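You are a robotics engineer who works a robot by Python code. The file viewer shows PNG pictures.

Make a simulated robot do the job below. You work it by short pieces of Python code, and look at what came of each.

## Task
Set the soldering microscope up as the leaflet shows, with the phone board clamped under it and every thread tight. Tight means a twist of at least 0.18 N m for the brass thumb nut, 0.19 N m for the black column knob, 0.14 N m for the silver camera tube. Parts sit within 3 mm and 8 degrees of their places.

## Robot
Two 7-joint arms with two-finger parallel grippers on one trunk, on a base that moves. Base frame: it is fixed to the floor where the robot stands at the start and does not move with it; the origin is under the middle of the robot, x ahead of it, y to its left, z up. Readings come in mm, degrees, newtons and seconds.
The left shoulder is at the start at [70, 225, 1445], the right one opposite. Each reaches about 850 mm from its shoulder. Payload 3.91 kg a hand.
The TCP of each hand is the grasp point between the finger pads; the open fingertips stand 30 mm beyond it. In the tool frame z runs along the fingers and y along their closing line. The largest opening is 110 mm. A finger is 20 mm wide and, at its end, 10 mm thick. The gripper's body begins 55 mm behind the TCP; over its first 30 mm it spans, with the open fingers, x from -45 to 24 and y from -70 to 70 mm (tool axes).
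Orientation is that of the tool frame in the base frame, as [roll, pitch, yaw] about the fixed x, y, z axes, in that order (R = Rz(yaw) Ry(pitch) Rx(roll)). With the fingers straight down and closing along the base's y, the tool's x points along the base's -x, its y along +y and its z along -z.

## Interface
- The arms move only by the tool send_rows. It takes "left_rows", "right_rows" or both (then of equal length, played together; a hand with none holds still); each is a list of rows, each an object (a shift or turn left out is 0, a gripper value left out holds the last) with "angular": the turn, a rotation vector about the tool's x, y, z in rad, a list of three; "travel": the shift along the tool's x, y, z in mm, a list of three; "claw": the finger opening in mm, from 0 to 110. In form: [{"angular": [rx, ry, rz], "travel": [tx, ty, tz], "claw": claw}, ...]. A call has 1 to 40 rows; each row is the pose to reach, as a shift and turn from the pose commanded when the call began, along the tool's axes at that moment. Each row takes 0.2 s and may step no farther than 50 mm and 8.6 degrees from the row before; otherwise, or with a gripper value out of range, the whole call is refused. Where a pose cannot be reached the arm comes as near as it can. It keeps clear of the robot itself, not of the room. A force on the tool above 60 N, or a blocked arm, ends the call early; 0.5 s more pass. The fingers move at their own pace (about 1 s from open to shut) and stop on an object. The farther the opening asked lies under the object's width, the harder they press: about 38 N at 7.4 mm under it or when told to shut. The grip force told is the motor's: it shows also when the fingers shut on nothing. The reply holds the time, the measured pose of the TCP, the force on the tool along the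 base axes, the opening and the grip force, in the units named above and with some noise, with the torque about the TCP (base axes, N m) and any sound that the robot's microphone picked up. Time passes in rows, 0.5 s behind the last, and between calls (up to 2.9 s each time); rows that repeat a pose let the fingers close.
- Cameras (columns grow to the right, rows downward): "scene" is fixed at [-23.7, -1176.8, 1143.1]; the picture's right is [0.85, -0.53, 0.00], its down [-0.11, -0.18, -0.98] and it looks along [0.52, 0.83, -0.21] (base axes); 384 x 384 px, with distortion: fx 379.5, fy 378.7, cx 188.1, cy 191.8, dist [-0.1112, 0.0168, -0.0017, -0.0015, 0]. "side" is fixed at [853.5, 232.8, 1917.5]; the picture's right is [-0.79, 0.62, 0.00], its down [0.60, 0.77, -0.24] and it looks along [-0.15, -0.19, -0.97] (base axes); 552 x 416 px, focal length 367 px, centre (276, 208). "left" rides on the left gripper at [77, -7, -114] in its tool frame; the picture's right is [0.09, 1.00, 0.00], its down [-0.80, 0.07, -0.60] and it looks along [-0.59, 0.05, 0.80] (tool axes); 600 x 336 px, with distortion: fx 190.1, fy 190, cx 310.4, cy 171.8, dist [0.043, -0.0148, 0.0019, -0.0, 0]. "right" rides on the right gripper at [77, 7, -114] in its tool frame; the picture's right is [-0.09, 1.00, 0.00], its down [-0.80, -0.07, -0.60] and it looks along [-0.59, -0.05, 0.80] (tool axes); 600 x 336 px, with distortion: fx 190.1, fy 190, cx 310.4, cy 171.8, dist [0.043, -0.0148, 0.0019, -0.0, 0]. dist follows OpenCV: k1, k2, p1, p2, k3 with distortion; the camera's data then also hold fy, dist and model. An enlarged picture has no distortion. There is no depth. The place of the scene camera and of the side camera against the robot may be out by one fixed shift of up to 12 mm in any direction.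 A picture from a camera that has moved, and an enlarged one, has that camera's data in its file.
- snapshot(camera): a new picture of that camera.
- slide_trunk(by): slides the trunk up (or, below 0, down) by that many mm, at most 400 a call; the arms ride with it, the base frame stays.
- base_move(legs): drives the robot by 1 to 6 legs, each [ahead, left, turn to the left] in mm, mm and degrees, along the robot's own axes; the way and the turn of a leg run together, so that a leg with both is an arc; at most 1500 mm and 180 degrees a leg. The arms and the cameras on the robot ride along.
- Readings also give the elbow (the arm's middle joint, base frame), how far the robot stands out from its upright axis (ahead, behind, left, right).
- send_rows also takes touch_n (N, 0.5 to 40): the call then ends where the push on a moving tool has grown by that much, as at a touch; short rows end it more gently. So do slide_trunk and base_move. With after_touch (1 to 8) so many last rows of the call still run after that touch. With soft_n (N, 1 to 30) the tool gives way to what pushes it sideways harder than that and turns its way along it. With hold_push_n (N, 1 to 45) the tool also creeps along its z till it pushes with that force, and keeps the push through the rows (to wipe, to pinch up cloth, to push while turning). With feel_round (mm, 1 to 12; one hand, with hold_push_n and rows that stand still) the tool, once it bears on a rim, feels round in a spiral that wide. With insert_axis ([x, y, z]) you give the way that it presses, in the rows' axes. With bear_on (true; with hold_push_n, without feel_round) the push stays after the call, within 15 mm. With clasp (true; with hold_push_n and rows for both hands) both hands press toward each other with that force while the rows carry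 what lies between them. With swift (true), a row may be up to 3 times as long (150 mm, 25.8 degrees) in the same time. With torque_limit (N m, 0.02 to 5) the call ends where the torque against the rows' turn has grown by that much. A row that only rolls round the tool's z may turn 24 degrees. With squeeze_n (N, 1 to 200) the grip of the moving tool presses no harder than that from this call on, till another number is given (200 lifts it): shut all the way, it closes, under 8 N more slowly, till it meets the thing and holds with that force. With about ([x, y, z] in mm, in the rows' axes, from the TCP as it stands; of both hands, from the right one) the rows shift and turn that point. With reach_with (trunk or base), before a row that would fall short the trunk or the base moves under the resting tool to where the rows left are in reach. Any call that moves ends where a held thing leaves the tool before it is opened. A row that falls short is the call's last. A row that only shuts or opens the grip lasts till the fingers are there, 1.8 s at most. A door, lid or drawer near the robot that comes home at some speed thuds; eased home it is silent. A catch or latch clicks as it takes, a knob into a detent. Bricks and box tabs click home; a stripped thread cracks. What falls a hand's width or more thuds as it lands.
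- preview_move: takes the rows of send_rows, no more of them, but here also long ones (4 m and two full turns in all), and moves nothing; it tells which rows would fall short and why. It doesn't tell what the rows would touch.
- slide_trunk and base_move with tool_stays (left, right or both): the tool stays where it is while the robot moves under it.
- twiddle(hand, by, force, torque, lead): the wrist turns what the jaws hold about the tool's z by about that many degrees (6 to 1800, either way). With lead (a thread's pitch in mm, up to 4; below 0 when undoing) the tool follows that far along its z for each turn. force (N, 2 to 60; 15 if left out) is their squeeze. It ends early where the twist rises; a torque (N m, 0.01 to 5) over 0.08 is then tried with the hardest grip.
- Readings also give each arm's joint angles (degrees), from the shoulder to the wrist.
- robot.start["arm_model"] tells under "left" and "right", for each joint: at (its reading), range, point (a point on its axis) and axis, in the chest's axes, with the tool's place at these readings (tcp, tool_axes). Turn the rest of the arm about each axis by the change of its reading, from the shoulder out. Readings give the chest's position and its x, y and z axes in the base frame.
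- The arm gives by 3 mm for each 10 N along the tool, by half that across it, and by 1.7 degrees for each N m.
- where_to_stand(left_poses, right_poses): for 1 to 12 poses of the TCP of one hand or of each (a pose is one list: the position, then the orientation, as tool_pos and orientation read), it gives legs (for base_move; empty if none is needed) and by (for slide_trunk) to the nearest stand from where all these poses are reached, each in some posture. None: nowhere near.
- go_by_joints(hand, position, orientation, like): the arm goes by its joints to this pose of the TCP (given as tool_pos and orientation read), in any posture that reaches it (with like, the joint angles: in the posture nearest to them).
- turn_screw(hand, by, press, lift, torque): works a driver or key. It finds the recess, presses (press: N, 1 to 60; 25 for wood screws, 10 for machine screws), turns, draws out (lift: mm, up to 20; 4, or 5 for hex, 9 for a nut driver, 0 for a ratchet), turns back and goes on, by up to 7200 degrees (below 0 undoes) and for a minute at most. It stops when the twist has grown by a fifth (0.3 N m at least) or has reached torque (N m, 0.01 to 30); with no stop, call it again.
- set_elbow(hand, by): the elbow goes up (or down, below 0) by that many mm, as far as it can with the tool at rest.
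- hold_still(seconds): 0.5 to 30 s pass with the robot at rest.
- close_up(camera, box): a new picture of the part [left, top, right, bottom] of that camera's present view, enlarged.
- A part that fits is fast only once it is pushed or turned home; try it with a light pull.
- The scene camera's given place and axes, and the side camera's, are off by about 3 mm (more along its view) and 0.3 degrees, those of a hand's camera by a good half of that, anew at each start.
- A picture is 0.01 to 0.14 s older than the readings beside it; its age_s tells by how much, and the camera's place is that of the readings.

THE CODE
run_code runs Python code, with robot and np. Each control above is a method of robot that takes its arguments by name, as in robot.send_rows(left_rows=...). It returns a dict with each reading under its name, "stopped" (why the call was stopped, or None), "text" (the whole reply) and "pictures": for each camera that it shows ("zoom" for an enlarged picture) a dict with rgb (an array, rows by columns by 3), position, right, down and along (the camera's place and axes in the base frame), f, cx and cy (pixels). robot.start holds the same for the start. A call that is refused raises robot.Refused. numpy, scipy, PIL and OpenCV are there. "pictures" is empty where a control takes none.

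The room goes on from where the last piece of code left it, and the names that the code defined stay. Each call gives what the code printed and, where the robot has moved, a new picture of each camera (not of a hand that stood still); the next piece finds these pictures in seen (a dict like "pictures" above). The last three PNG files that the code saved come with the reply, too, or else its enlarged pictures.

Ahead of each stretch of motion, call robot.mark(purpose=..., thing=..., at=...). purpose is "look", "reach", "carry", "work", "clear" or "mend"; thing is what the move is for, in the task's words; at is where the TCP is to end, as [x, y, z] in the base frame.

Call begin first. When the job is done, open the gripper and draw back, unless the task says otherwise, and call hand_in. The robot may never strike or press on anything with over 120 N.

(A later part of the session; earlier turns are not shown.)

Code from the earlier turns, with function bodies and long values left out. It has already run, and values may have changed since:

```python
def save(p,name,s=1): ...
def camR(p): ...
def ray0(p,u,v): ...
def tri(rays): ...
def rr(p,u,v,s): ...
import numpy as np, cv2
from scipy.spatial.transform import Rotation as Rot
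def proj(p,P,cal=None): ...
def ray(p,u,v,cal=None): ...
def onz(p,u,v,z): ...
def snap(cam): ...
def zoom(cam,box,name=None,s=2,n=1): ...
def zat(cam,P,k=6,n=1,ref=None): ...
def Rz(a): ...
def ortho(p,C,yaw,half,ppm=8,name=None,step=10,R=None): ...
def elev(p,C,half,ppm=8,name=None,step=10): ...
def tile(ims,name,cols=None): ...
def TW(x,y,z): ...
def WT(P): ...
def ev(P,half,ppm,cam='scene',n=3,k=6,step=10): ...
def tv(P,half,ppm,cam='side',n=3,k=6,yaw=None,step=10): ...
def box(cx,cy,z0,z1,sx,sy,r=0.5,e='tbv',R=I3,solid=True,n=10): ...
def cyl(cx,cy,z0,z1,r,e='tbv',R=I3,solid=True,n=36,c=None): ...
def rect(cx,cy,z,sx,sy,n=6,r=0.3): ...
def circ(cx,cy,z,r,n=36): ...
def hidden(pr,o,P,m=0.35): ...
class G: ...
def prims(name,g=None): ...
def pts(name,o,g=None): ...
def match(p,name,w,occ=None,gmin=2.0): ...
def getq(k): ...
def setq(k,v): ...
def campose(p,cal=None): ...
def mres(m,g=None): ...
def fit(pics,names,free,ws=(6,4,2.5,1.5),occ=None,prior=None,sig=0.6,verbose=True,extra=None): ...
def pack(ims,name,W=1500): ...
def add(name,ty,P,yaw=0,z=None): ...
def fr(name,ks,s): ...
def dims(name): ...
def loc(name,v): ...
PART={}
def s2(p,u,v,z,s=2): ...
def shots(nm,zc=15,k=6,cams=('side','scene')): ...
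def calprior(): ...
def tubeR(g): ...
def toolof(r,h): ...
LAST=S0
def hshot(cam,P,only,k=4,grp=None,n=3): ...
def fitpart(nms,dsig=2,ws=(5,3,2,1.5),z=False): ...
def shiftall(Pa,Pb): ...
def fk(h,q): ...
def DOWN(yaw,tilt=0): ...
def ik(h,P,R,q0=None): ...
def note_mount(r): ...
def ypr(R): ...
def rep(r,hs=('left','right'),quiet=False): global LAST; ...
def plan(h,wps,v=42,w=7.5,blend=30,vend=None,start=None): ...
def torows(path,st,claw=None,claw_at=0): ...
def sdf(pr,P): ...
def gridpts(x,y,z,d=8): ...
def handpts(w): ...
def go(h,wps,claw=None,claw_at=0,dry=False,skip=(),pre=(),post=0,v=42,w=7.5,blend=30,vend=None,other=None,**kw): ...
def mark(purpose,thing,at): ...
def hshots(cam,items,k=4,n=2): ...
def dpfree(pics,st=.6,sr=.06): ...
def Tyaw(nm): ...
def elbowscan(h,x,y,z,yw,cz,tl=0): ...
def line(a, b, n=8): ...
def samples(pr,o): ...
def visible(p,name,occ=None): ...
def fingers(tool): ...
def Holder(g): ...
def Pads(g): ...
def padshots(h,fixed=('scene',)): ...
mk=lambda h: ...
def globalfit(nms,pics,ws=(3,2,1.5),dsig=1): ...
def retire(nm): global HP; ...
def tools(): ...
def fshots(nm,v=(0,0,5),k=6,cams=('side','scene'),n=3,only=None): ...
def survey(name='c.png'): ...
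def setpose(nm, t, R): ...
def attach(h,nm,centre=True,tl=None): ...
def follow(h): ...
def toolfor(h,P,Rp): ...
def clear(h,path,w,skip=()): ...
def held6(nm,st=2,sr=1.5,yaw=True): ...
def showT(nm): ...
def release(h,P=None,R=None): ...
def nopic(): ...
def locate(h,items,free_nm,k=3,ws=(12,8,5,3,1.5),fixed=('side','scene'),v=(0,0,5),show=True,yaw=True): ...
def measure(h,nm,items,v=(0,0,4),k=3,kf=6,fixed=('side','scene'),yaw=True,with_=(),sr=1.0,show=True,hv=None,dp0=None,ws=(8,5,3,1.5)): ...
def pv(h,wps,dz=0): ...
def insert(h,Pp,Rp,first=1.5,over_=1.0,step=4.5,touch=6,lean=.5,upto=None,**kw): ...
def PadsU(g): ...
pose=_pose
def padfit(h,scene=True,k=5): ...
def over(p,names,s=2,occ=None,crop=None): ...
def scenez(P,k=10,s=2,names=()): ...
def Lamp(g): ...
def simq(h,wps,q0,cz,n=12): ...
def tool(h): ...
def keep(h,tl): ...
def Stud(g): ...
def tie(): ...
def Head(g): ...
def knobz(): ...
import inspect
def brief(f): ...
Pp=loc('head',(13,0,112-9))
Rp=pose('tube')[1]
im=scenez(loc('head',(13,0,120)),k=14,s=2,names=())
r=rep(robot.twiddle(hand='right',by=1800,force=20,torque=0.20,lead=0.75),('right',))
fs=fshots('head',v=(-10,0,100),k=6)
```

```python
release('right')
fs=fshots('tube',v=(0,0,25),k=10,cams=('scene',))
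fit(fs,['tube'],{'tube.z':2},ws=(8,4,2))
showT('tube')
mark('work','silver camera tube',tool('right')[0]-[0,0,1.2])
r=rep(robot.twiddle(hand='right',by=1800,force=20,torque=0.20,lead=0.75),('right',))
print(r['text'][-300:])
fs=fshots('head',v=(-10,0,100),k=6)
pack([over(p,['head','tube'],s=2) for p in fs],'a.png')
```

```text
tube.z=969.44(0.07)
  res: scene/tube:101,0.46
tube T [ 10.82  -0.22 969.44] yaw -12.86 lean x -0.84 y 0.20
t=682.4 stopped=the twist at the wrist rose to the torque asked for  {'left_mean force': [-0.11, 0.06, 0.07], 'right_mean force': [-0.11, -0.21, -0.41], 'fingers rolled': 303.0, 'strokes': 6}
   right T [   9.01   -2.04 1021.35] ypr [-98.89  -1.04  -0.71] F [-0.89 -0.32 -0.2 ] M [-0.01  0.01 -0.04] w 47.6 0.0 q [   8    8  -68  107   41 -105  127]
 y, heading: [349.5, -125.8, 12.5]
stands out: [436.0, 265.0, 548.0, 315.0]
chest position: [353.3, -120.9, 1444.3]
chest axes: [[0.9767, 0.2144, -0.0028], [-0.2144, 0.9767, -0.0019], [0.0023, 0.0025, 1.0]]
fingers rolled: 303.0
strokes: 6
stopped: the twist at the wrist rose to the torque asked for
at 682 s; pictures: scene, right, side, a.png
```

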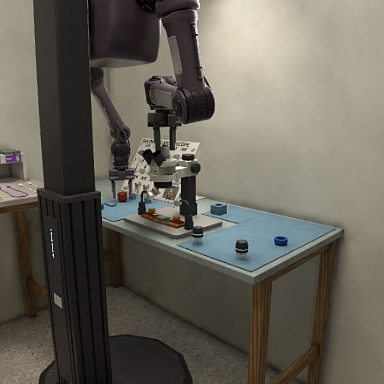

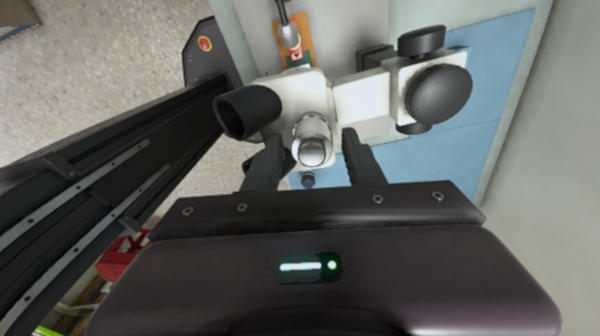

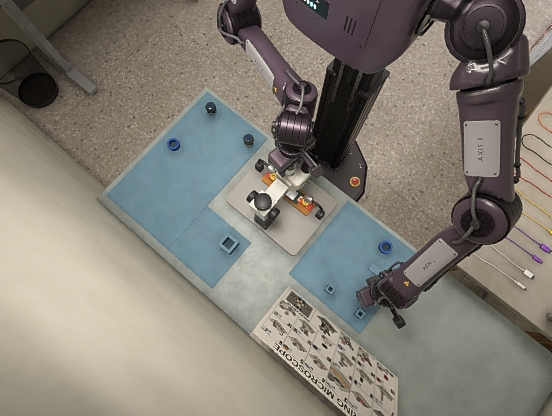

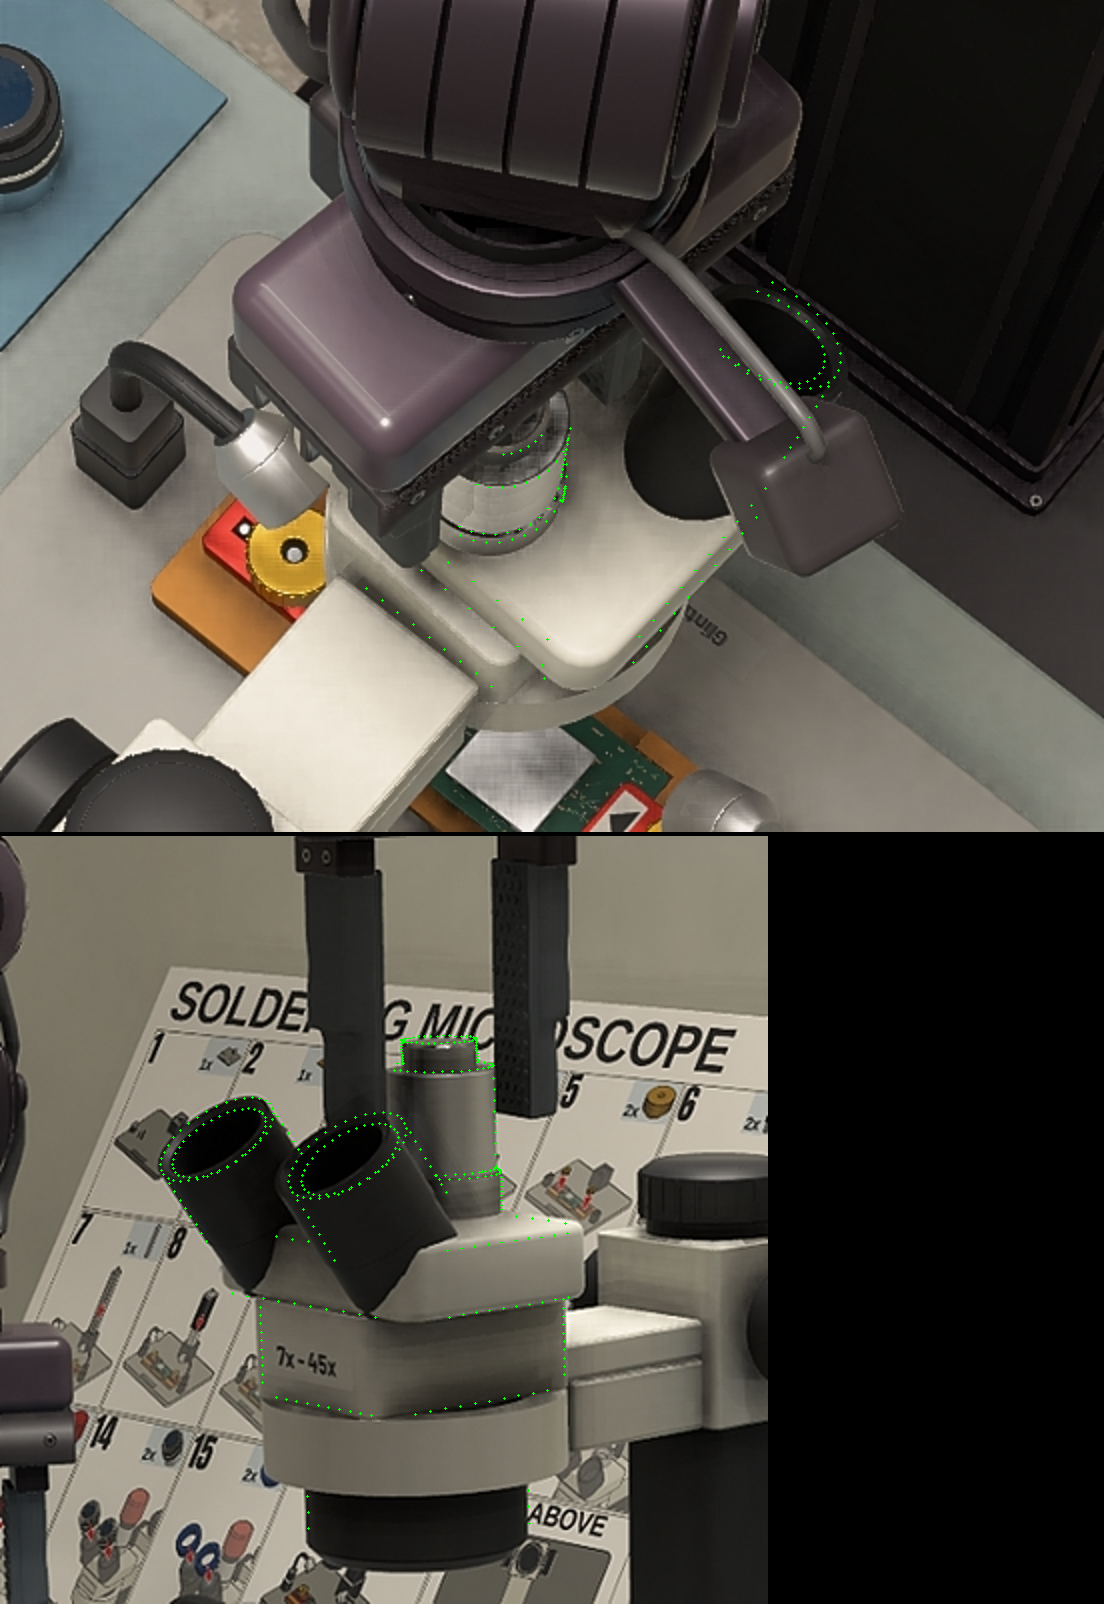

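```python
fs=fshots('head',v=(-10,0,100),k=6)
fit(fs,['head'],held6('head',2,3),ws=(10,6,4,2.5,1.5))
showT('head')
fs2=fshots('tube',v=(0,0,25),k=10,cams=('scene',))
fit(fs2,['tube'],{'tube.z':2,'tube.x':.5,'tube.y':.5},ws=(8,4,2))
showT('tube'); print('port',WT(loc('head',(13,0,112))))
pack([over(fs[1],['head'],s=2),scenez(loc('head',(13,0,120)),k=14,s=2,names=())],'a.png',W=1600)
```

```text
head.x=607.60(0.24) head.y=-11.52(0.28) head.z=864.91(0.10) head.rx=-0.01(0.14) head.ry=-0.71(0.12) head.yaw=8.65(0.12)
  res: side/head:101,0.22 scene/head:267,0.45
head T [ -1.54  -0.37 864.91] yaw -3.60 lean x -0.69 y 0.16
tube.z=968.84(0.08) tube.x=619.65(0.25) tube.y=-8.79(0.44)
  res: scene/tube:89,0.28
tube T [ 10.82  -0.26 968.84] yaw -12.86 lean x -0.84 y 0.20
port [ 10.09  -0.88 977.06]
at 682 s; pictures: a.png
```

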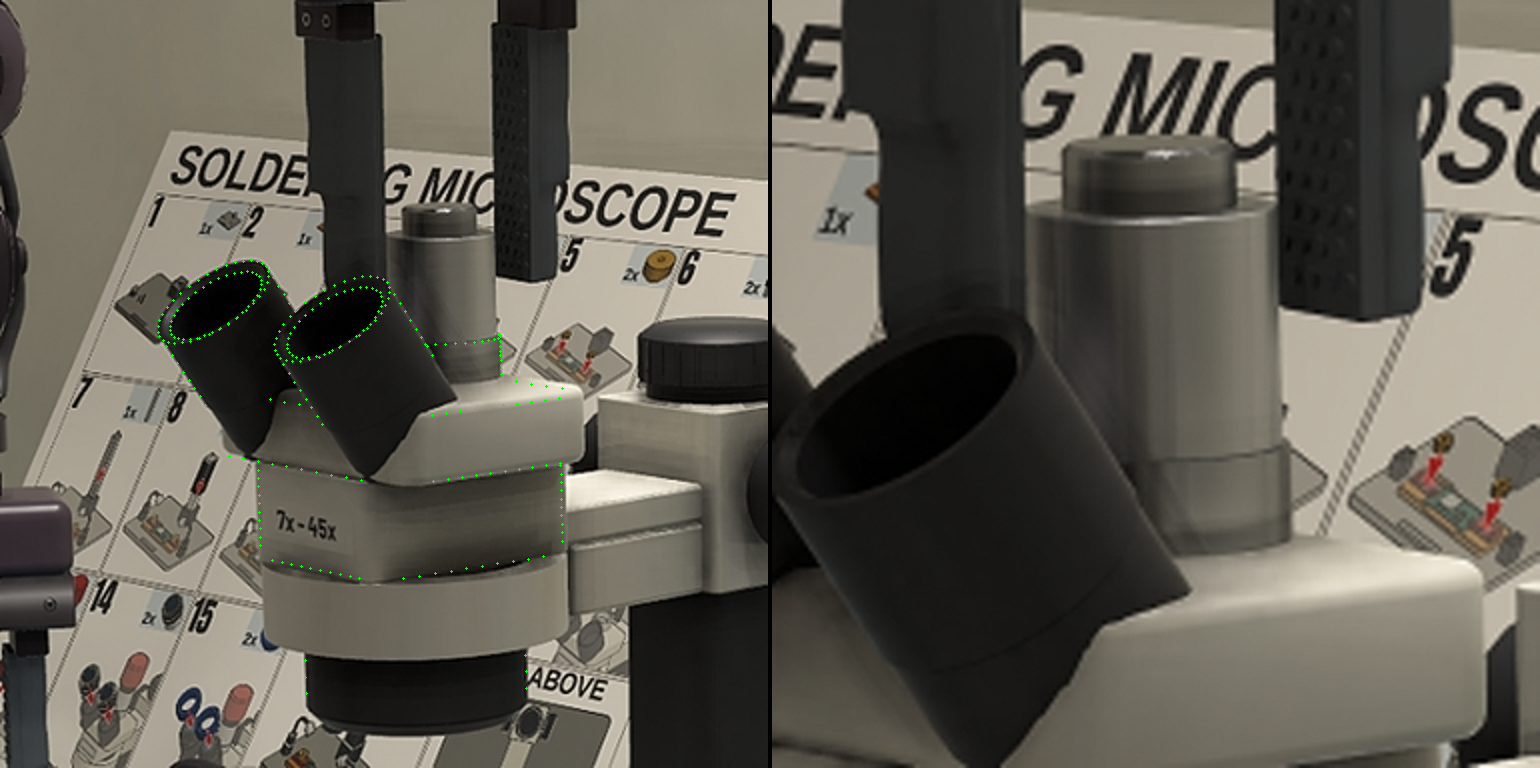

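```python
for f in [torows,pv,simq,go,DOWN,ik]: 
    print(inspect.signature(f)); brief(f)
am=robot.start['arm_model']['right']
print({k:(v if k!='joints' else None) for k,v in am.items()} if isinstance(am,dict) else am)
print(PART.keys())
for n in ['eye1','cupR','cam']:
    for p in prims(n): print(n,{k:(np.round(v,2) if not isinstance(v,str) and v is not None else v) for k,v in p.items() if k not in('R',)})
```

```text
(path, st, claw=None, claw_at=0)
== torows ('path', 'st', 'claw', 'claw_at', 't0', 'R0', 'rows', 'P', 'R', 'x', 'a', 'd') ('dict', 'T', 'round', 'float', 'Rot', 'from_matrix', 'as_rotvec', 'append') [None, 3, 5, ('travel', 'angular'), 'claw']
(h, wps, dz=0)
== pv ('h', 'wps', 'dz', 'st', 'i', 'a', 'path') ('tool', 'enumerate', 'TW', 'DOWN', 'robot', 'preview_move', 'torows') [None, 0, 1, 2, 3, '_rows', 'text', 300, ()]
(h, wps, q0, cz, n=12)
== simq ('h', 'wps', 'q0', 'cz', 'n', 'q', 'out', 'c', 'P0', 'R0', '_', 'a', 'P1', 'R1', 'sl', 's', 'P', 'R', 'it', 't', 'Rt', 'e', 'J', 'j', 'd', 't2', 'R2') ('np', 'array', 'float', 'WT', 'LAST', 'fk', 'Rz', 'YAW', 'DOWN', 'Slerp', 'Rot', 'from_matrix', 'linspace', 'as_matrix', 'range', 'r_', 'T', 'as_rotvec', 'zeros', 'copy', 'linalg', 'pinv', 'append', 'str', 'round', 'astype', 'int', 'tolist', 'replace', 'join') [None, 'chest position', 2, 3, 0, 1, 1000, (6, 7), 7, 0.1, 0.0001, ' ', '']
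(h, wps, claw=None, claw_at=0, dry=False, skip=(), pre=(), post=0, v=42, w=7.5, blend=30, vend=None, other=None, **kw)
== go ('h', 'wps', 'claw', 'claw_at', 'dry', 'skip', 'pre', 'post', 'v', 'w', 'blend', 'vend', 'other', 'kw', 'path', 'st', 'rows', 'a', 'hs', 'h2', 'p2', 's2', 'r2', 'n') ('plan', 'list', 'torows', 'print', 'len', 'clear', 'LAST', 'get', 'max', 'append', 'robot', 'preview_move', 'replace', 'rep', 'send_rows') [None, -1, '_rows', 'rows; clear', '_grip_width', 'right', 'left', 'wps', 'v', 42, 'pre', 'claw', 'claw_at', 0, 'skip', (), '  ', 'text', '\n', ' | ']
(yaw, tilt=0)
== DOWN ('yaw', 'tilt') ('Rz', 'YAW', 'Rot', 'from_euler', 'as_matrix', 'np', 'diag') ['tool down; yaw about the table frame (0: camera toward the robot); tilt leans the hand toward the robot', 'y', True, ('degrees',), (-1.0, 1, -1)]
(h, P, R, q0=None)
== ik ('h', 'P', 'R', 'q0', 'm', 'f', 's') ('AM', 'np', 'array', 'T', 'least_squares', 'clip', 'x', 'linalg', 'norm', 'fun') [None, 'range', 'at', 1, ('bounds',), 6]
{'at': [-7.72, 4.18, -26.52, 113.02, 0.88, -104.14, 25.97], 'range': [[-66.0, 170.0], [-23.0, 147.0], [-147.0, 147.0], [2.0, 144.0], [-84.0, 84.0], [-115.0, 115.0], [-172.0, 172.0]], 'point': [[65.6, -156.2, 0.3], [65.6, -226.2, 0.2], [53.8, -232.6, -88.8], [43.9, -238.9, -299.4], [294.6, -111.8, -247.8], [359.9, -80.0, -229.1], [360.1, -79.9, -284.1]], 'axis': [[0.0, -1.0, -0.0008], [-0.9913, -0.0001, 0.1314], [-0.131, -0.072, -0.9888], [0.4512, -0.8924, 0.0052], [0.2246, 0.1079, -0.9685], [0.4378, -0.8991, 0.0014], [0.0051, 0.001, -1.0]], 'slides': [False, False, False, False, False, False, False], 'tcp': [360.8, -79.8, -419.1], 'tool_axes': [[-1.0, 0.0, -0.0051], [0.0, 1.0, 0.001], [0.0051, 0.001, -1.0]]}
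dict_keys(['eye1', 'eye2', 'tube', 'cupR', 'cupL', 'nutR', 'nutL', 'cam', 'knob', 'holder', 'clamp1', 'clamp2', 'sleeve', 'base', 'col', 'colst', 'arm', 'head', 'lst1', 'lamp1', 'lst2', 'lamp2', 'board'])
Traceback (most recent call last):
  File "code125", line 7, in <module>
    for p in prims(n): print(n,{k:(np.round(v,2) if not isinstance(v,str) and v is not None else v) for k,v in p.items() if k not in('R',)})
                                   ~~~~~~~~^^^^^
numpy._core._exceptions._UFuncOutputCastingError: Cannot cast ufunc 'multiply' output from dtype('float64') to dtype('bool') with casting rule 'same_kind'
at 682 s; pictures: none, as the robot has not moved
```

```python
def gripR(a,u,g):
    "tool axes for a part with axis a (up), camera side u, the part's top leaning g degrees to the camera's side"
    a=np.array(a,float);a/=np.linalg.norm(a);u=np.array(u,float);u=u-a*(u@a);u/=np.linalg.norm(u)
    c,s=np.cos(np.radians(g)),np.sin(np.radians(g))
    x=c*u+s*a;z=s*u-c*a
    return np.c_[x,np.cross(z,x),z]
def gripP(O,a,R,zc,low,g):
    "TCP so that the finger's middle line crosses the axis at zc and its lowest corner stays at height low on the part"
    c,s=np.cos(np.radians(g)),abs(np.sin(np.radians(g)))
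    d=(zc-low-10*s)/c
    return O+np.array(a)*zc-R[:,2]*(30-d)
def pick(nm,yaw,g,zc,low):
    a=np.array([0,0,1.]);R=gripR(a,DOWN(yaw)[:,0],g)
    return gripP(pose(nm)[0],a,R,zc,low,g),R
AX=np.array([-np.sin(np.radians(35)),0,np.cos(np.radians(35))])
def mouth(sg):
    Rh=pose('head')[1]
    return loc('head',(-47.8,29*sg,125.15)),Rh@AX,Rh@np.array([-1.,0,0])
def put(sg,depth,g,zc,low,roll=0):
    M,a,u=mouth(sg); u=Rot.from_rotvec(a*np.radians(roll)).apply(u-a*(u@a)); R=gripR(a,u,g)
    return gripP(M+a*depth,a,R,zc,low,g),R
def pvR(h,wps,dz=0):
    st=tool(h)
    rows=torows([(p+[0,0,dz],R) for p,R in wps],st)
    return robot.preview_move(**{h+'_rows':rows})['text'].replace('\n',' | ')[:500]
t0,R0=tool('right')
for g in (35,25,15):
  for yaw in (-90,-60):
    p1=pick('eye1',yaw,g,37,25); p2=pick('eye2',yaw,g,37,25); p3=pick('cupR',yaw-30,g,14,5)
    up=lambda p,d:(p[0]+[0,0,d],p[1])
    mid=lambda p:(TW(-30,-160,1060),Rot.from_matrix([p[1],put(1,0,g,37,25)[1]]).mean().as_matrix())
    W=[(t0+[0,0,45],R0),mid(p1),up(p1,60),p1,up(p1,60),mid(p1),put(1,30,g,37,25),put(1,-22,g,37,25),put(1,30,g,37,25),
       mid(p2),up(p2,60),p2,up(p2,60),mid(p2),put(-1,30,g,37,25),put(-1,-22,g,37,25),put(-1,30,g,37,25),
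       mid(p3),up(p3,60),p3,up(p3,60),mid(p3),put(-1,50,g,14,5),put(-1,22,g,14,5)]
    print(g,yaw)
    for part in (W[:9],W[:2]+W[9:17],W[:2]+W[17:]):
        try: print('   ',pvR('right',part))
        except Exception as e: print('   ',e)
```

```text
35 -90
    not enough values to unpack (expected 3, got 2)
    not enough values to unpack (expected 3, got 2)
    not enough values to unpack (expected 3, got 2)
35 -60
    not enough values to unpack (expected 3, got 2)
    not enough values to unpack (expected 3, got 2)
    not enough values to unpack (expected 3, got 2)
25 -90
    not enough values to unpack (expected 3, got 2)
    not enough values to unpack (expected 3, got 2)
    not enough values to unpack (expected 3, got 2)
25 -60
    not enough values to unpack (expected 3, got 2)
    not enough values to unpack (expected 3, got 2)
    not enough values to unpack (expected 3, got 2)
15 -90
    not enough values to unpack (expected 3, got 2)
    not enough values to unpack (expected 3, got 2)
    not enough values to unpack (expected 3, got 2)
15 -60
    not enough values to unpack (expected 3, got 2)
    not enough values to unpack (expected 3, got 2)
    not enough values to unpack (expected 3, got 2)
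at 682 s; pictures: none, as the robot has not moved
```

```python
def pvR(h,wps,dz=0):
    st=tool(h)
    rows=torows([(p+[0,0,dz],R,i) for i,(p,R) in enumerate(wps)],st)
    return robot.preview_move(**{h+'_rows':rows})['text'].replace('\n',' | ')[:500]
up=lambda p,d:(p[0]+[0,0,d],p[1])
for g in (35,25,15):
  for yaw in (-90,-60):
    p1=pick('eye1',yaw,g,37,25); p2=pick('eye2',yaw,g,37,25); p3=pick('cupR',yaw-30,g,14,5)
    mid=lambda p:(TW(-30,-160,1060),Rot.from_matrix([p[1],put(1,0,g,37,25)[1]]).mean().as_matrix())
    W=[(t0+[0,0,45],R0),mid(p1),up(p1,60),p1,up(p1,60),mid(p1),put(1,30,g,37,25),put(1,-22,g,37,25),put(1,30,g,37,25),
       mid(p2),up(p2,60),p2,up(p2,60),mid(p2),put(-1,30,g,37,25),put(-1,-22,g,37,25),put(-1,30,g,37,25),
       mid(p3),up(p3,60),p3,up(p3,60),mid(p3),put(-1,50,g,14,5),put(-1,22,g,14,5)]
    print(g,yaw)
    for part in (W[:9],W[:2]+W[9:17],W[:2]+W[17:]):
        try: print('   ',pvR('right',part))
        except Exception as e: print('   ',e)
```

```text
35 -90
    right hand would fall short: row 3, 4, 5, 6, 7, 8, 9 (row 3: the arm would meet the robot's body; short by 174.0 mm and 35.0 degrees; another posture of the arm reaches the last pose; with reach_with the robot looks for a place from which the rows are in reach)
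    right hand would fall short: row 4, 5, 6, 7, 8, 9, 10 (row 4: the arm would meet the robot's body; short by 284.0 mm and 39.0 degrees; the last pose is in reach with the trunk moved by -600.0 mm; with reach_with the robot looks for a place from which the rows are in reach)
    right hand would fall short: row 4, 5, 6, 7, 8, 9 (row 4: the arm would meet the robot's body; short by 335.0 mm and 52.0 degrees; another posture of the arm reaches the last pose; with reach_with the robot looks for a place from which the rows are in reach)
35 -60
    right hand would fall short: row 3, 4, 5, 6, 7 (row 3: the arm would meet the robot's body; short by 183.0 mm and 26.0 degrees; another posture of the arm reaches the last pose; with reach_with the robot looks for a place from which the rows are in reach)
    right hand would fall short: row 4, 5, 6, 7, 8, 10 (row 4: the arm would meet the robot's body; short by 296.0 mm and 30.0 degrees; the last pose is in reach with the trunk moved by -600.0 mm; with reach_with the robot looks for a place from which the rows are in reach)
    right hand would fall short: row 4, 5, 6, 7, 8, 9 (row 4: the arm would meet the robot's body; short by 329.0 mm and 39.0 degrees; another posture of the arm reaches the last pose; with reach_with the robot looks for a place from which the rows are in reach)
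25 -90
    right hand would fall short: row 3, 4, 5, 6, 7, 8, 9 (row 3: the arm would meet the robot's body; short by 201.0 mm and 41.0 degrees; the last pose is in reach with the trunk moved by -550.0 mm; with reach_with the robot looks for a place from which the rows are in reach)
    right hand would fall short: row 4, 5, 6, 7, 8, 9, 10 (row 4: the arm would meet the robot's body; short by 304.0 mm and 43.0 degrees; no clear posture reaches the last pose from here; it does with the base -71.0 mm ahead and 71.0 to the left; with reach_with the robot looks for a place from which the rows are in reach)
    right hand would fall short: row 3, 4, 5, 6, 7, 8, 9 (row 3: the arm would meet the robot's body; short by 0.0 mm and 12.0 degrees; no clear posture reaches the last pose from here; it does with the base -71.0 mm ahead and 71.0 to the left; it does with the tool turned by [-2.0, 15.0, 0.0] degrees about the base axes; with reach_with the robot looks for a place from which the rows are in reach)
25 -60
    right hand would fall short: row 3, 4, 5, 6, 7, 8, 9 (row 3: the arm would meet the robot's body; short by 135.0 mm and 19.0 degrees; the last pose is in reach with the trunk moved by -550.0 mm; with reach_with the robot looks for a place from which the rows are in reach)
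    right hand would fall short: row 4, 5, 6, 7, 8, 9, 10 (row 4: the arm would meet the robot's body; short by 223.0 mm and 23.0 degrees; no clear posture reaches the last pose from here; it does with the base -71.0 mm ahead and 71.0 to the left; with reach_with the robot looks for a place from which the rows are in reach)
    right hand would fall short: row 4, 5, 6, 7, 8, 9 (row 4: the arm would meet the robot's body; short by 363.0 mm and 44.0 degrees; no clear posture reaches the last pose from here; it does with the base -71.0 mm ahead and 71.0 to the left; it does with the tool turned by [-2.0, 15.0, 0.0] degrees about the base axes; with reach_with the robot looks for a place from which the rows are in reach)
15 -90
    right hand would fall short: row 7, 8, 9 (row 7: the arm would meet the robot's body; short by 122.0 mm and 27.0 degrees; no clear posture reaches the last pose from here; it does with the base -71.0 mm ahead and 71.0 to the left; it does with the tool turned by [11.0, -9.0, 4.0] degrees about the base axes; with reach_with the robot looks for a place from which the rows are in reach)
    right hand would fall short: row 4, 5, 6, 7, 8, 9, 10 (row 4: the arm would meet the robot's body; short by 221.0 mm and 31.0 degrees; no clear posture reaches the last pose from here; it does with the base -71.0 mm ahead and 71.0 to the left; it does with the tool turned by [2.0, -15.0, 0.0] degrees about the base axes; with reach_with the robot looks for a place from which the rows are in reach)
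    right hand would fall short: row 4, 8, 9 (row 4: the arm would meet the robot's body; short by 251.0 mm and 39.0 degrees; another posture of the arm reaches the last pose; with reach_with the robot looks for a place from which the rows are in reach)
15 -60
    right hand would fall short: row 7, 8, 9 (row 7: the arm would meet the robot's body; short by 115.0 mm and 18.0 degrees; no clear posture reaches the last pose from here; it does with the base -71.0 mm ahead and 71.0 to the left; it does with the tool turned by [11.0, -9.0, 4.0] degrees about the base axes; with reach_with the robot looks for a place from which the rows are in reach)
    right hand would fall short: row 4, 5, 6, 7, 8, 9, 10 (row 4: the arm would meet the robot's body; short by 214.0 mm and 22.0 degrees; no clear posture reaches the last pose from here; it does with the base -71.0 mm ahead and 71.0 to the left; it does with the tool turned by [2.0, -15.0, 0.0] degrees about the base axes; with reach_with the robot looks for a place from which the rows are in reach)
    right hand would fall short: row 4, 5, 6, 7, 8, 9 (row 4: the arm would meet the robot's body; short by 272.0 mm and 33.0 degrees; another posture of the arm reaches the last pose; with reach_with the robot looks for a place from which the rows are in reach)
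at 682 s; pictures: scene, side
```

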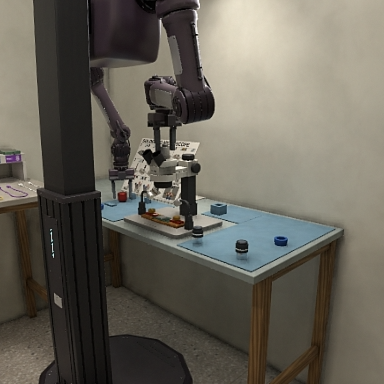

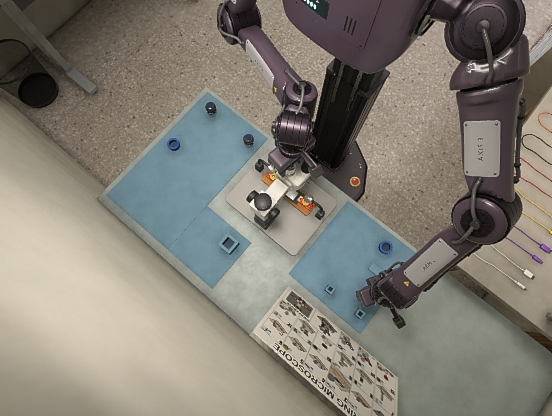

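```python
def pl(p): return [round(float(v),1) for v in list(p[0])+list(Rot.from_matrix(p[1]).as_euler('xyz',degrees=True))]
for g in (0,10,20):
    Rr=[pick('eye1',0,g,37,26),pick('eye2',0,g,37,26),pick('cupR',0,g,14,5),put(1,25,g,37,26),put(1,-22,g,37,26),put(-1,25,g,37,26),put(-1,-22,g,37,26),put(-1,50,g,14,5)]
    Ll=[pick('cupL',0,g,14,5),put(1,55,g,14,5),put(1,22,g,14,5)]
    r=robot.where_to_stand(right_poses=[pl(p) for p in Rr],left_poses=[pl(p) for p in Ll])
    print(g,r['text'])
print([np.round(WT(p[0])) for p in Rr])
print(LAST['robot x, y, heading'],WT(np.array(LAST['chest position'])))
```

```text
0 legs: [[-300.0, 0.0, 0.0], [0.0, 0.0, 15.0]]
by: -400.0
10 legs: None
by: None
20 legs: None
by: None
[array([ -41., -217.,  782.]), array([ -47., -395.,  782.]), array([ 130., -412.,  761.]), array([ -91.,   35., 1061.]), array([ -64.,   33., 1023.]), array([ -95.,  -23., 1061.]), array([ -67.,  -25., 1023.]), array([ -96.,  -23., 1065.])]
[349.5, -125.8, 12.5] [-273.26  -53.32 1444.3 ]
at 682 s; pictures: scene, side
```

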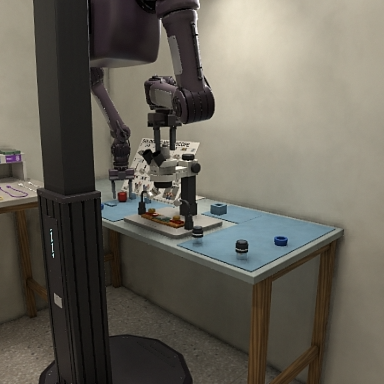

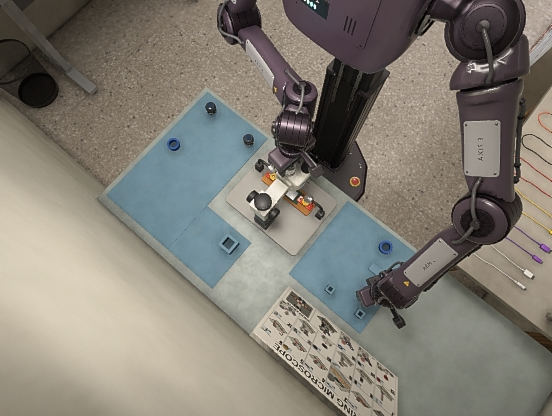

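```python
EX=TW(1,0,0)-TW(0,0,0)
def pvS(h,wps,b,dz,first=1):
    st=tool(h)
    rows=torows([(p+(EX*b+[0,0,dz])*(i>=first),R,i) for i,(p,R) in enumerate(wps)],st)
    t=robot.preview_move(**{h+'_rows':rows})['text']
    if 'every row' in t: return 'ok'
    import re
    m=re.search(r'short: row ([\d, ]+) \((row \d+: [^;]*; short by [\d.]+ mm and [\d.]+)',t)
    return (m.group(1)+' '+m.group(2).replace("the arm would meet the robot's body","body").replace('short by ','')) if m else t[:120]
nopic()
for roll in (0,90,180):
  for b,dz in ((0,0),(80,0),(80,80),(130,80),(130,160),(180,160),(230,230)):
    yaw={0:0,90:60,180:120}[roll]
    p1=pick('eye1',yaw,0,37,27)
    mid=(TW(-30,-160,1060),Rot.from_matrix([p1[1],put(1,0,0,37,27,roll)[1]]).mean().as_matrix())
    W=[(t0+[0,0,45],R0),(TW(30,-150,1050),DOWN(-30)),up(p1,100),p1,up(p1,100),mid,put(1,25,0,37,27,roll),put(1,-22,0,37,27,roll),put(1,55,0,14,5,roll),put(-1,55,0,14,5,roll),put(-1,-22,0,37,27,roll)]
    print(roll,b,dz,pvS('right',W,b,dz))
```

```text
0 0 0 7, 8, 9, 10, 11 row 7: body; 205.0 mm and 19.0
0 80 0 ok
0 80 80 2, 7, 8, 9, 10, 11 row 2: joint 6 at its end (1 is at the shoulder); 105.0 mm and 39.0
0 130 80 2 row 2: joint 6 at its end (1 is at the shoulder); 123.0 mm and 39.0
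0 130 160 2, 3, 4, 5, 6, 7, 9, 10, 11 row 2: joint 6 at its end (1 is at the shoulder); 204.0 mm and 55.0
0 180 160 2, 3, 4, 5, 6, 7, 9, 10 row 2: joint 6 at its end (1 is at the shoulder); 229.0 mm and 55.0
0 230 230 2, 3, 4, 5, 6, 7, 9, 10, 11 row 2: joint 6 at its end (1 is at the shoulder); 310.0 mm and 60.0
90 0 0 7, 8, 9, 10, 11 row 7: body; 100.0 mm and 168.0
90 80 0 7, 8, 9, 10, 11 row 7: body; 205.0 mm and 344.0
90 80 80 2, 3, 4, 5, 6, 7, 8, 9, 10, 11 row 2: joint 6 at its end (1 is at the shoulder); 105.0 mm and 39.0
90 130 80 2, 3, 4, 5, 6, 7, 8, 9, 10, 11 row 2: joint 6 at its end (1 is at the shoulder); 123.0 mm and 39.0
90 130 160 2, 3, 4, 5, 6, 7, 8, 9, 10, 11 row 2: joint 6 at its end (1 is at the shoulder); 204.0 mm and 55.0
90 180 160 2, 3, 4, 5, 6, 7, 8, 9, 10, 11 row 2: joint 6 at its end (1 is at the shoulder); 229.0 mm and 55.0
90 230 230 2, 3, 4, 5, 6, 7, 8, 9, 10, 11 row 2: joint 6 at its end (1 is at the shoulder); 310.0 mm and 60.0
180 0 0 3, 4, 5, 6, 7, 8, 9, 10, 11 row 3: body; 24.0 mm and 25.0
180 80 0 3, 4, 5, 6, 7, 8, 9, 10, 11 row 3: body; 18.0 mm and 19.0
180 80 80 2, 3, 4, 5, 6, 7, 8, 9, 10, 11 row 2: joint 6 at its end (1 is at the shoulder); 105.0 mm and 39.0
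180 130 80 2, 3, 4, 5, 6, 7, 8, 9, 10, 11 row 2: joint 6 at its end (1 is at the shoulder); 123.0 mm and 39.0
180 130 160 2, 3, 4, 5, 6, 7, 8, 9, 10, 11 row 2: joint 6 at its end (1 is at the shoulder); 204.0 mm and 55.0
180 180 160 2, 3, 4, 5, 6, 7, 8, 9, 10, 11 row 2: joint 6 at its end (1 is at the shoulder); 229.0 mm and 55.0
180 230 230 2, 3, 4, 5, 6, 7, 8, 9, 10, 11 row 2: joint 6 at its end (1 is at the shoulder); 310.0 mm and 60.0
at 682 s; pictures: scene, side, a.png
```

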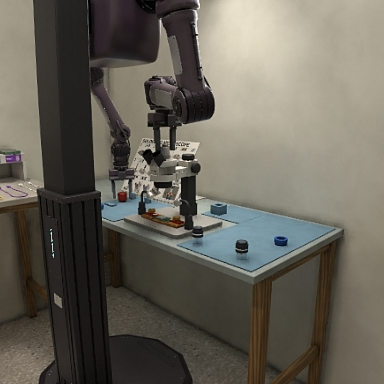

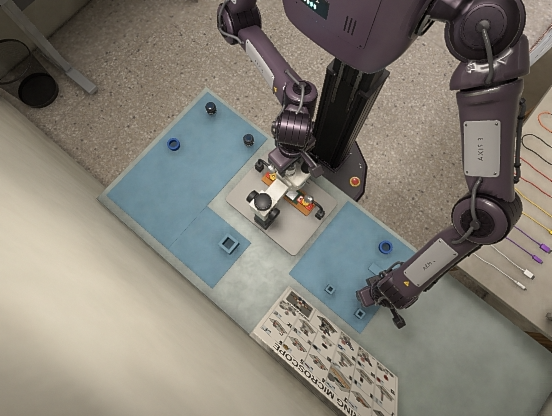

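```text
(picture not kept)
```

```python
for b,dz in ((60,0),(80,0),(100,0),(120,0),(100,30),(120,40)):
    p1=pick('eye1',0,0,37,27);p2=pick('eye2',0,0,37,27);p3=pick('cupR',0,0,14,5)
    mid=(TW(-70,-150,1050),DOWN(0,20))
    A=[(t0+[0,0,45],R0),(TW(30,-150,1010),DOWN(-30)),up(p1,100),p1,up(p1,100),mid,put(1,25,0,37,27),put(1,-22,0,37,27),put(1,45,0,37,27),mid,up(p2,80),p2,up(p2,80),mid,put(-1,25,0,37,27),put(-1,-22,0,37,27),put(-1,45,0,37,27)]
    B=[(t0+[0,0,45],R0),(TW(30,-150,1010),DOWN(-30)),up(p3,100),p3,up(p3,100),mid,put(-1,60,0,14,5),put(-1,22,0,14,5),put(-1,70,0,14,5),mid]
    p4=pick('cupL',0,0,14,5); midl=(TW(-70,150,1060),DOWN(0,20)); tl=tool('left')
    C=[(tl[0]+[0,0,100],tl[1]),(TW(0,350,900),DOWN(-60)),up(p4,80),p4,up(p4,100),midl,put(1,60,0,14,5),put(1,22,0,14,5),put(1,70,0,14,5),midl]
    print(b,dz,'|',pvS('right',A,b,dz),'|',pvS('right',B,b,dz),'|',pvS('left',C,b,dz))
```

```text
60 0 | 9, 10, 17 row 9: body; 14.0 mm and 0.0 | 7, 9, 10 row 7: body; 70.0 mm and 9.0 | 7, 9, 10 row 7: body; 71.0 mm and 10.0
80 0 | 9, 10, 17 row 9: body; 7.0 mm and 0.0 | 7, 9, 10 row 7: body; 24.0 mm and 3.0 | 7, 8, 9, 10 row 7: body; 39.0 mm and 5.0
100 0 | ok | 4, 9 row 4: joint 4 at its end (1 is at the shoulder); 9.0 mm and 0.0 | 7, 8, 9 row 7: the arm would meet the other arm; 26.0 mm and 4.0
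120 0 | ok | 4 row 4: the arm is stretched; 28.0 mm and 0.0 | 7, 8, 9, 10 row 7: the arm would meet the other arm; 56.0 mm and 8.0
100 30 | 7, 9, 10, 15, 17 row 7: body; 25.0 mm and 2.0 | 7, 9, 10 row 7: body; 40.0 mm and 5.0 | 7, 8, 9, 10 row 7: joint 4, 5, 7 at its end (1 is at the shoulder); 81.0 mm and 11.0
120 40 | 9, 17 row 9: body; 8.0 mm and 0.0 | 7, 9 row 7: body; 8.0 mm and 1.0 | 7, 8, 9, 10 row 7: joint 4, 5, 7 at its end (1 is at the shoulder); 80.0 mm and 11.0
at 682 s; pictures: scene, side
```

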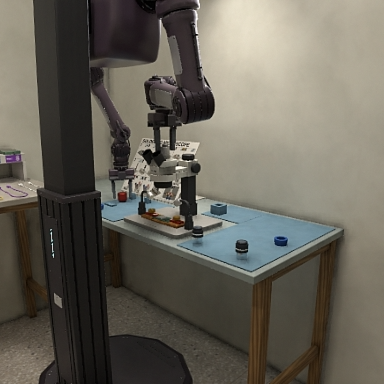

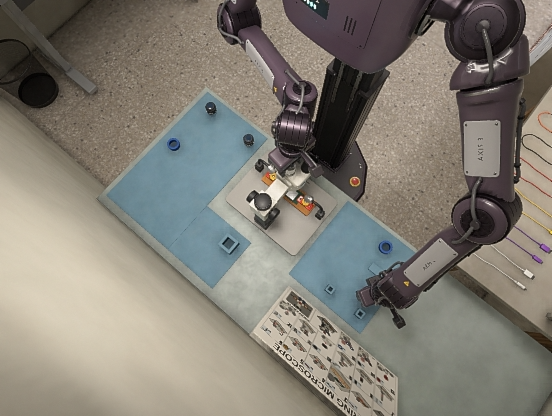

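```python
ps=locate('left',['cam','lst1','lst2'],'cam',yaw=False,v=(0,0,20),show=False)
showT('cam')
tl=tool('left')
mark('reach','red camera',tl[0])
r=rep(robot.send_rows(left_rows=[{'claw':0}]),('left',))
keep('left',tl)
attach('left','cam')
Rt=pose('tube')[1]; top=loc('tube',(0,0,46.7))
tl0,Rl0=tool('left'); t0,R0=tool('right')
Pl,Rl=toolfor('left',top+Rt[:,2]*7,Rt@Rt.T@Rot.from_rotvec(np.cross([0,0,1],Rt[:,2])).as_matrix()@pose('cam')[1])
print(WT(Pl),ypr(Rl))
wl=[(tl0+[0,0,110],Rl0),(TW(55,200,1085),Rl0),(Pl+[0,0,16]+(TW(0,30,0)-TW(0,0,0)),Rl),(Pl,Rl)]
p1=pick('eye1',0,0,37,27)
wr=[(t0+[0,0,42],R0),(TW(10,-130,1045),DOWN(-60)),(p1[0]+[0,0,120],DOWN(-10)),up(p1,42)]
args=dict(claw=54,skip=['tube'],other=dict(wps=wl,skip=['cam'],pre=[{}]*2))
go('right',wr,dry=True,**args)
```

```text
cam.x=618.87(0.11) cam.y=397.67(0.14)
  res: left/cam:67,0.42 left/lst1:18,0.18 left/lst2:77,0.48 scene/cam:103,0.41
DP [-1.36  1.07 -0.39 -0.03 -0.01  0.05] moved [-0.02  0.    0.  ] tool [ 95.91 396.93 773.37] [-119.77   -0.18    0.12]
cam T [ 96.27 397.11 723.93] yaw -12.25 lean x 0.00 y 0.00
t=683.7 stopped=None  {'left_mean force': [-0.14, 0.16, 0.39], 'right_mean force': [-0.27, 0.01, -0.05], "left joints allow a turn about the tool's z of": [180.0, -360.0]}
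   left T [ 98.34 398.05 771.42] ypr [-119.69   -0.26   -0.03] F [-0.06  1.14  0.9 ] M [ 0.04 -0.01  0.04] w 40.5 37.5 q [  44   46 -108   49  -30    5  -19]
cam in tool [ 0.35  0.03 49.44]
[   8.94   -0.09 1071.97] [-119.77   -1.03    0.32]
right 18 rows; clear head:13 eye1:22 lamp2:47 base:56 knob:63 mat:69
left 19 rows; clear *tube:9 *mat:13 lst2:27 tube:28 mat:32 *lst2:35
   every row is in reach
at 684 s; pictures: scene, left, side, 2785_zoom.png, 2786_zoom.png, 2787_zoom.png
```

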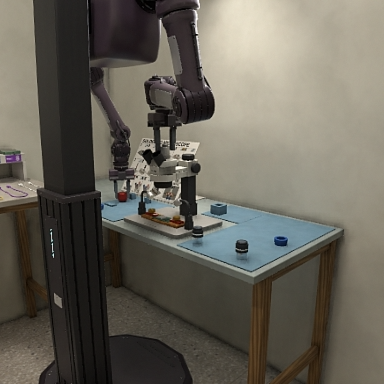

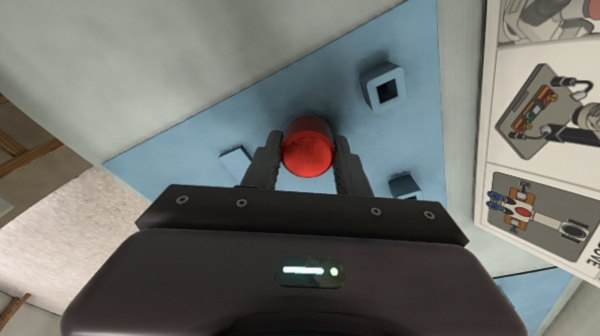

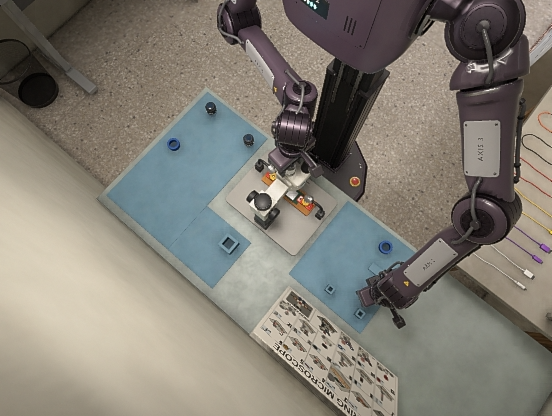

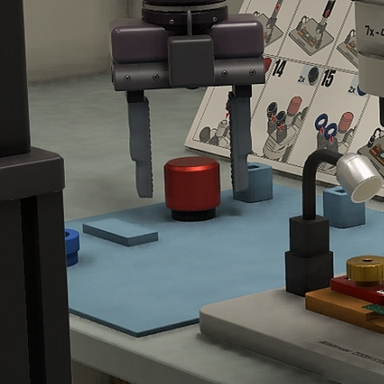

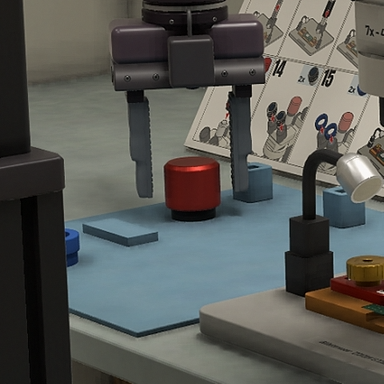

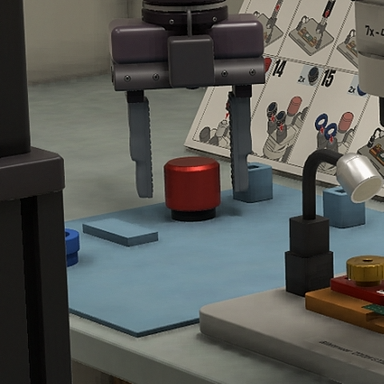

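```python
wr=[(t0+[0,0,55],R0),(TW(10,-130,1050),DOWN(-60)),(p1[0]+[0,0,120],DOWN(-10)),up(p1,42)]
args=dict(claw=54,claw_at=1.5,other=dict(wps=wl,skip=['cam'],pre=[{}]*2))
go('right',wr,dry=True,**args)
mark('carry','red camera',Pl)
r=go('right',wr,**args)
ps=measure('left','cam',['head',('tube',(0,0,30)),('cam',(0,0,20))],v=(0,0,5),yaw=False,with_=['tube'])
print('spigot top',WT(loc('tube',(0,0,46.7))))
```

```text
right 18 rows; clear tube:11 head:13 eye1:22 lamp2:47 base:56 knob:63
left 19 rows; clear *tube:9 *mat:13 lst2:27 tube:28 mat:32 *lst2:35
   every row is in reach
t=688.5 stopped=None  {"left joints allow a turn about the tool's z of": [260.0, -100.0], "right joints allow a turn about the tool's z of": [40.0, -330.0]}
   right T [ -46.56 -217.97  822.43] ypr [ 0.38  0.19 -0.34] F [-0.03  0.31  0.7 ] M [-0.01 -0.03 -0.02] w 54.0 0.2 q [-33   7 -16  98   6 -65  11]
   left T [  10.92   -0.3  1071.57] ypr [-119.69   -1.14    0.39] F [ 0.12  0.08 -1.  ] M [-0.01  0.03  0.  ] w 40.5 37.6 q [  88   21 -112  125  -72  -16   72]
cam.x=619.70(0.15) cam.y=-8.38(0.16) cam.z=1023.38(0.14) cam.rx=-0.52(0.24) cam.ry=-0.64(0.24)
  res: left/head:161,0.33 left/tube:42,0.72 left/cam:57,0.41 side/cam:35,0.20 scene/cam:51,0.38
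DP [-1.3   0.48 -0.15  0.   -0.04 -0.08] vs carried [0.24 0.03 0.87] tool [   9.5     0.02 1071.94] [-119.66   -1.07    0.36]
cam T [  10.95    0.13 1023.38] yaw -12.10 lean x -0.52 y 0.65
spigot top [  10.13   -0.1  1015.54]
at 689 s; pictures: scene, right, left, side, a.png
```

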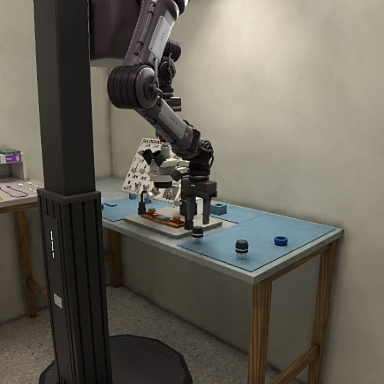

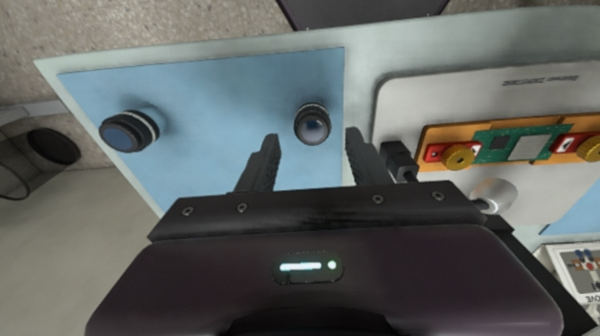

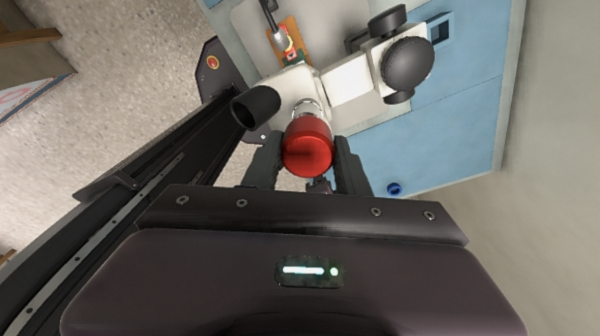

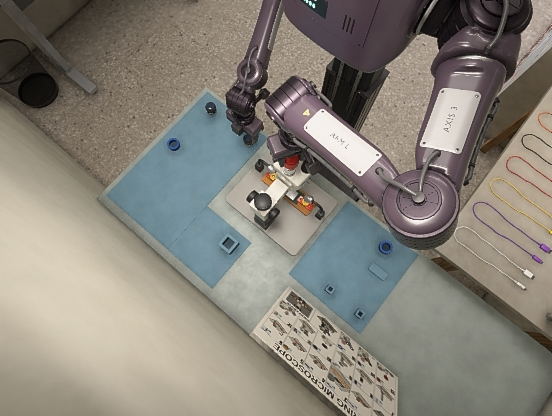

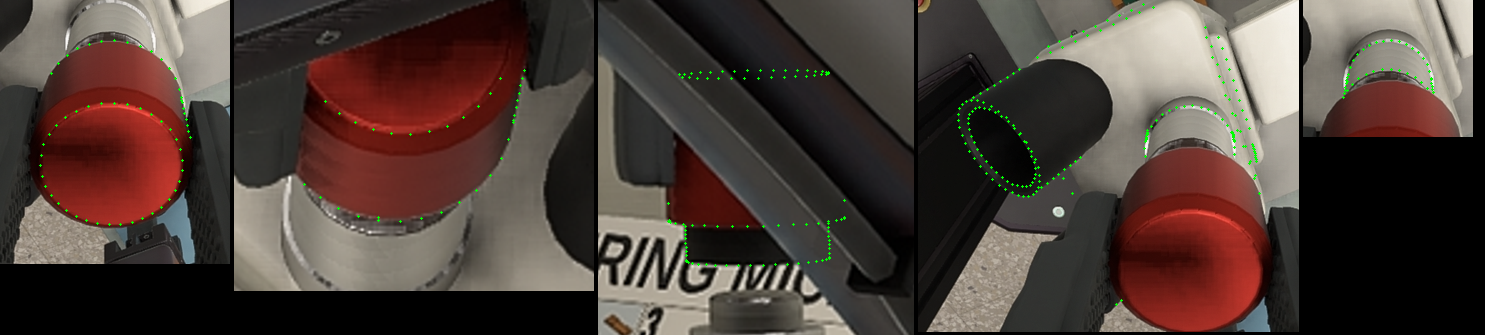

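```python
hp=hshots('left',['head',('tube',(0,0,30)),('cam',(0,0,20))],k=3)
fs=fshots('tube',v=(0,0,40),k=8)+fshots('head',v=(-10,0,100),k=6)
f={**dpfree(hp,1.5,0.1),**held6('head',1,1),**held6('tube',1,0.3,yaw=False),**held6('cam',1,0.5,yaw=False)}
fit(hp+fs,['head','tube','cam'],f,ws=(5,3,1.5))
for n in ['head','tube','cam']: showT(n)
print('port',WT(loc('head',(13,0,112))),'tube at port',WT(loc('tube',(0,0,9))),'spigot',WT(loc('tube',(0,0,46.7))))
pack([over(p,['head','tube','cam'],s=1.5) for p in fs[:2]],'a.png')
```

```text
head.x=607.89(0.21) head.y=-11.30(0.24) head.z=864.94(0.10) head.rx=0.11(0.12) head.ry=-0.82(0.11) head.yaw=8.63(0.10) tube.x=619.48(0.12) tube.y=-9.19(0.13) tube.z=968.71(0.09) tube.rx=0.07(0.19) tube.ry=-0.83(0.19) cam.x=619.81(0.19) cam.y=-8.34(0.25) cam.z=1023.44(0.40) cam.rx=-0.64(0.26) cam.ry=-0.66(0.27)
  res: left/head:163,0.30 left/tube:41,0.21 left/cam:56,0.32 side/tube:39,0.33 scene/tube:98,0.39 side/head:109,0.27 scene/head:262,0.35
head T [ -1.21  -0.22 864.94] yaw -3.62 lean x -0.82 y 0.07
tube T [ 10.56  -0.62 968.71] yaw -12.86 lean x -0.83 y 0.10
cam T [  11.07    0.14 1023.44] yaw -12.10 lean x -0.51 y 0.76
port [ 10.15  -0.91 977.12] tube at port [ 10.43  -0.6  977.71] spigot [   9.89   -0.53 1015.41]
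at 689 s; pictures: a.png
```

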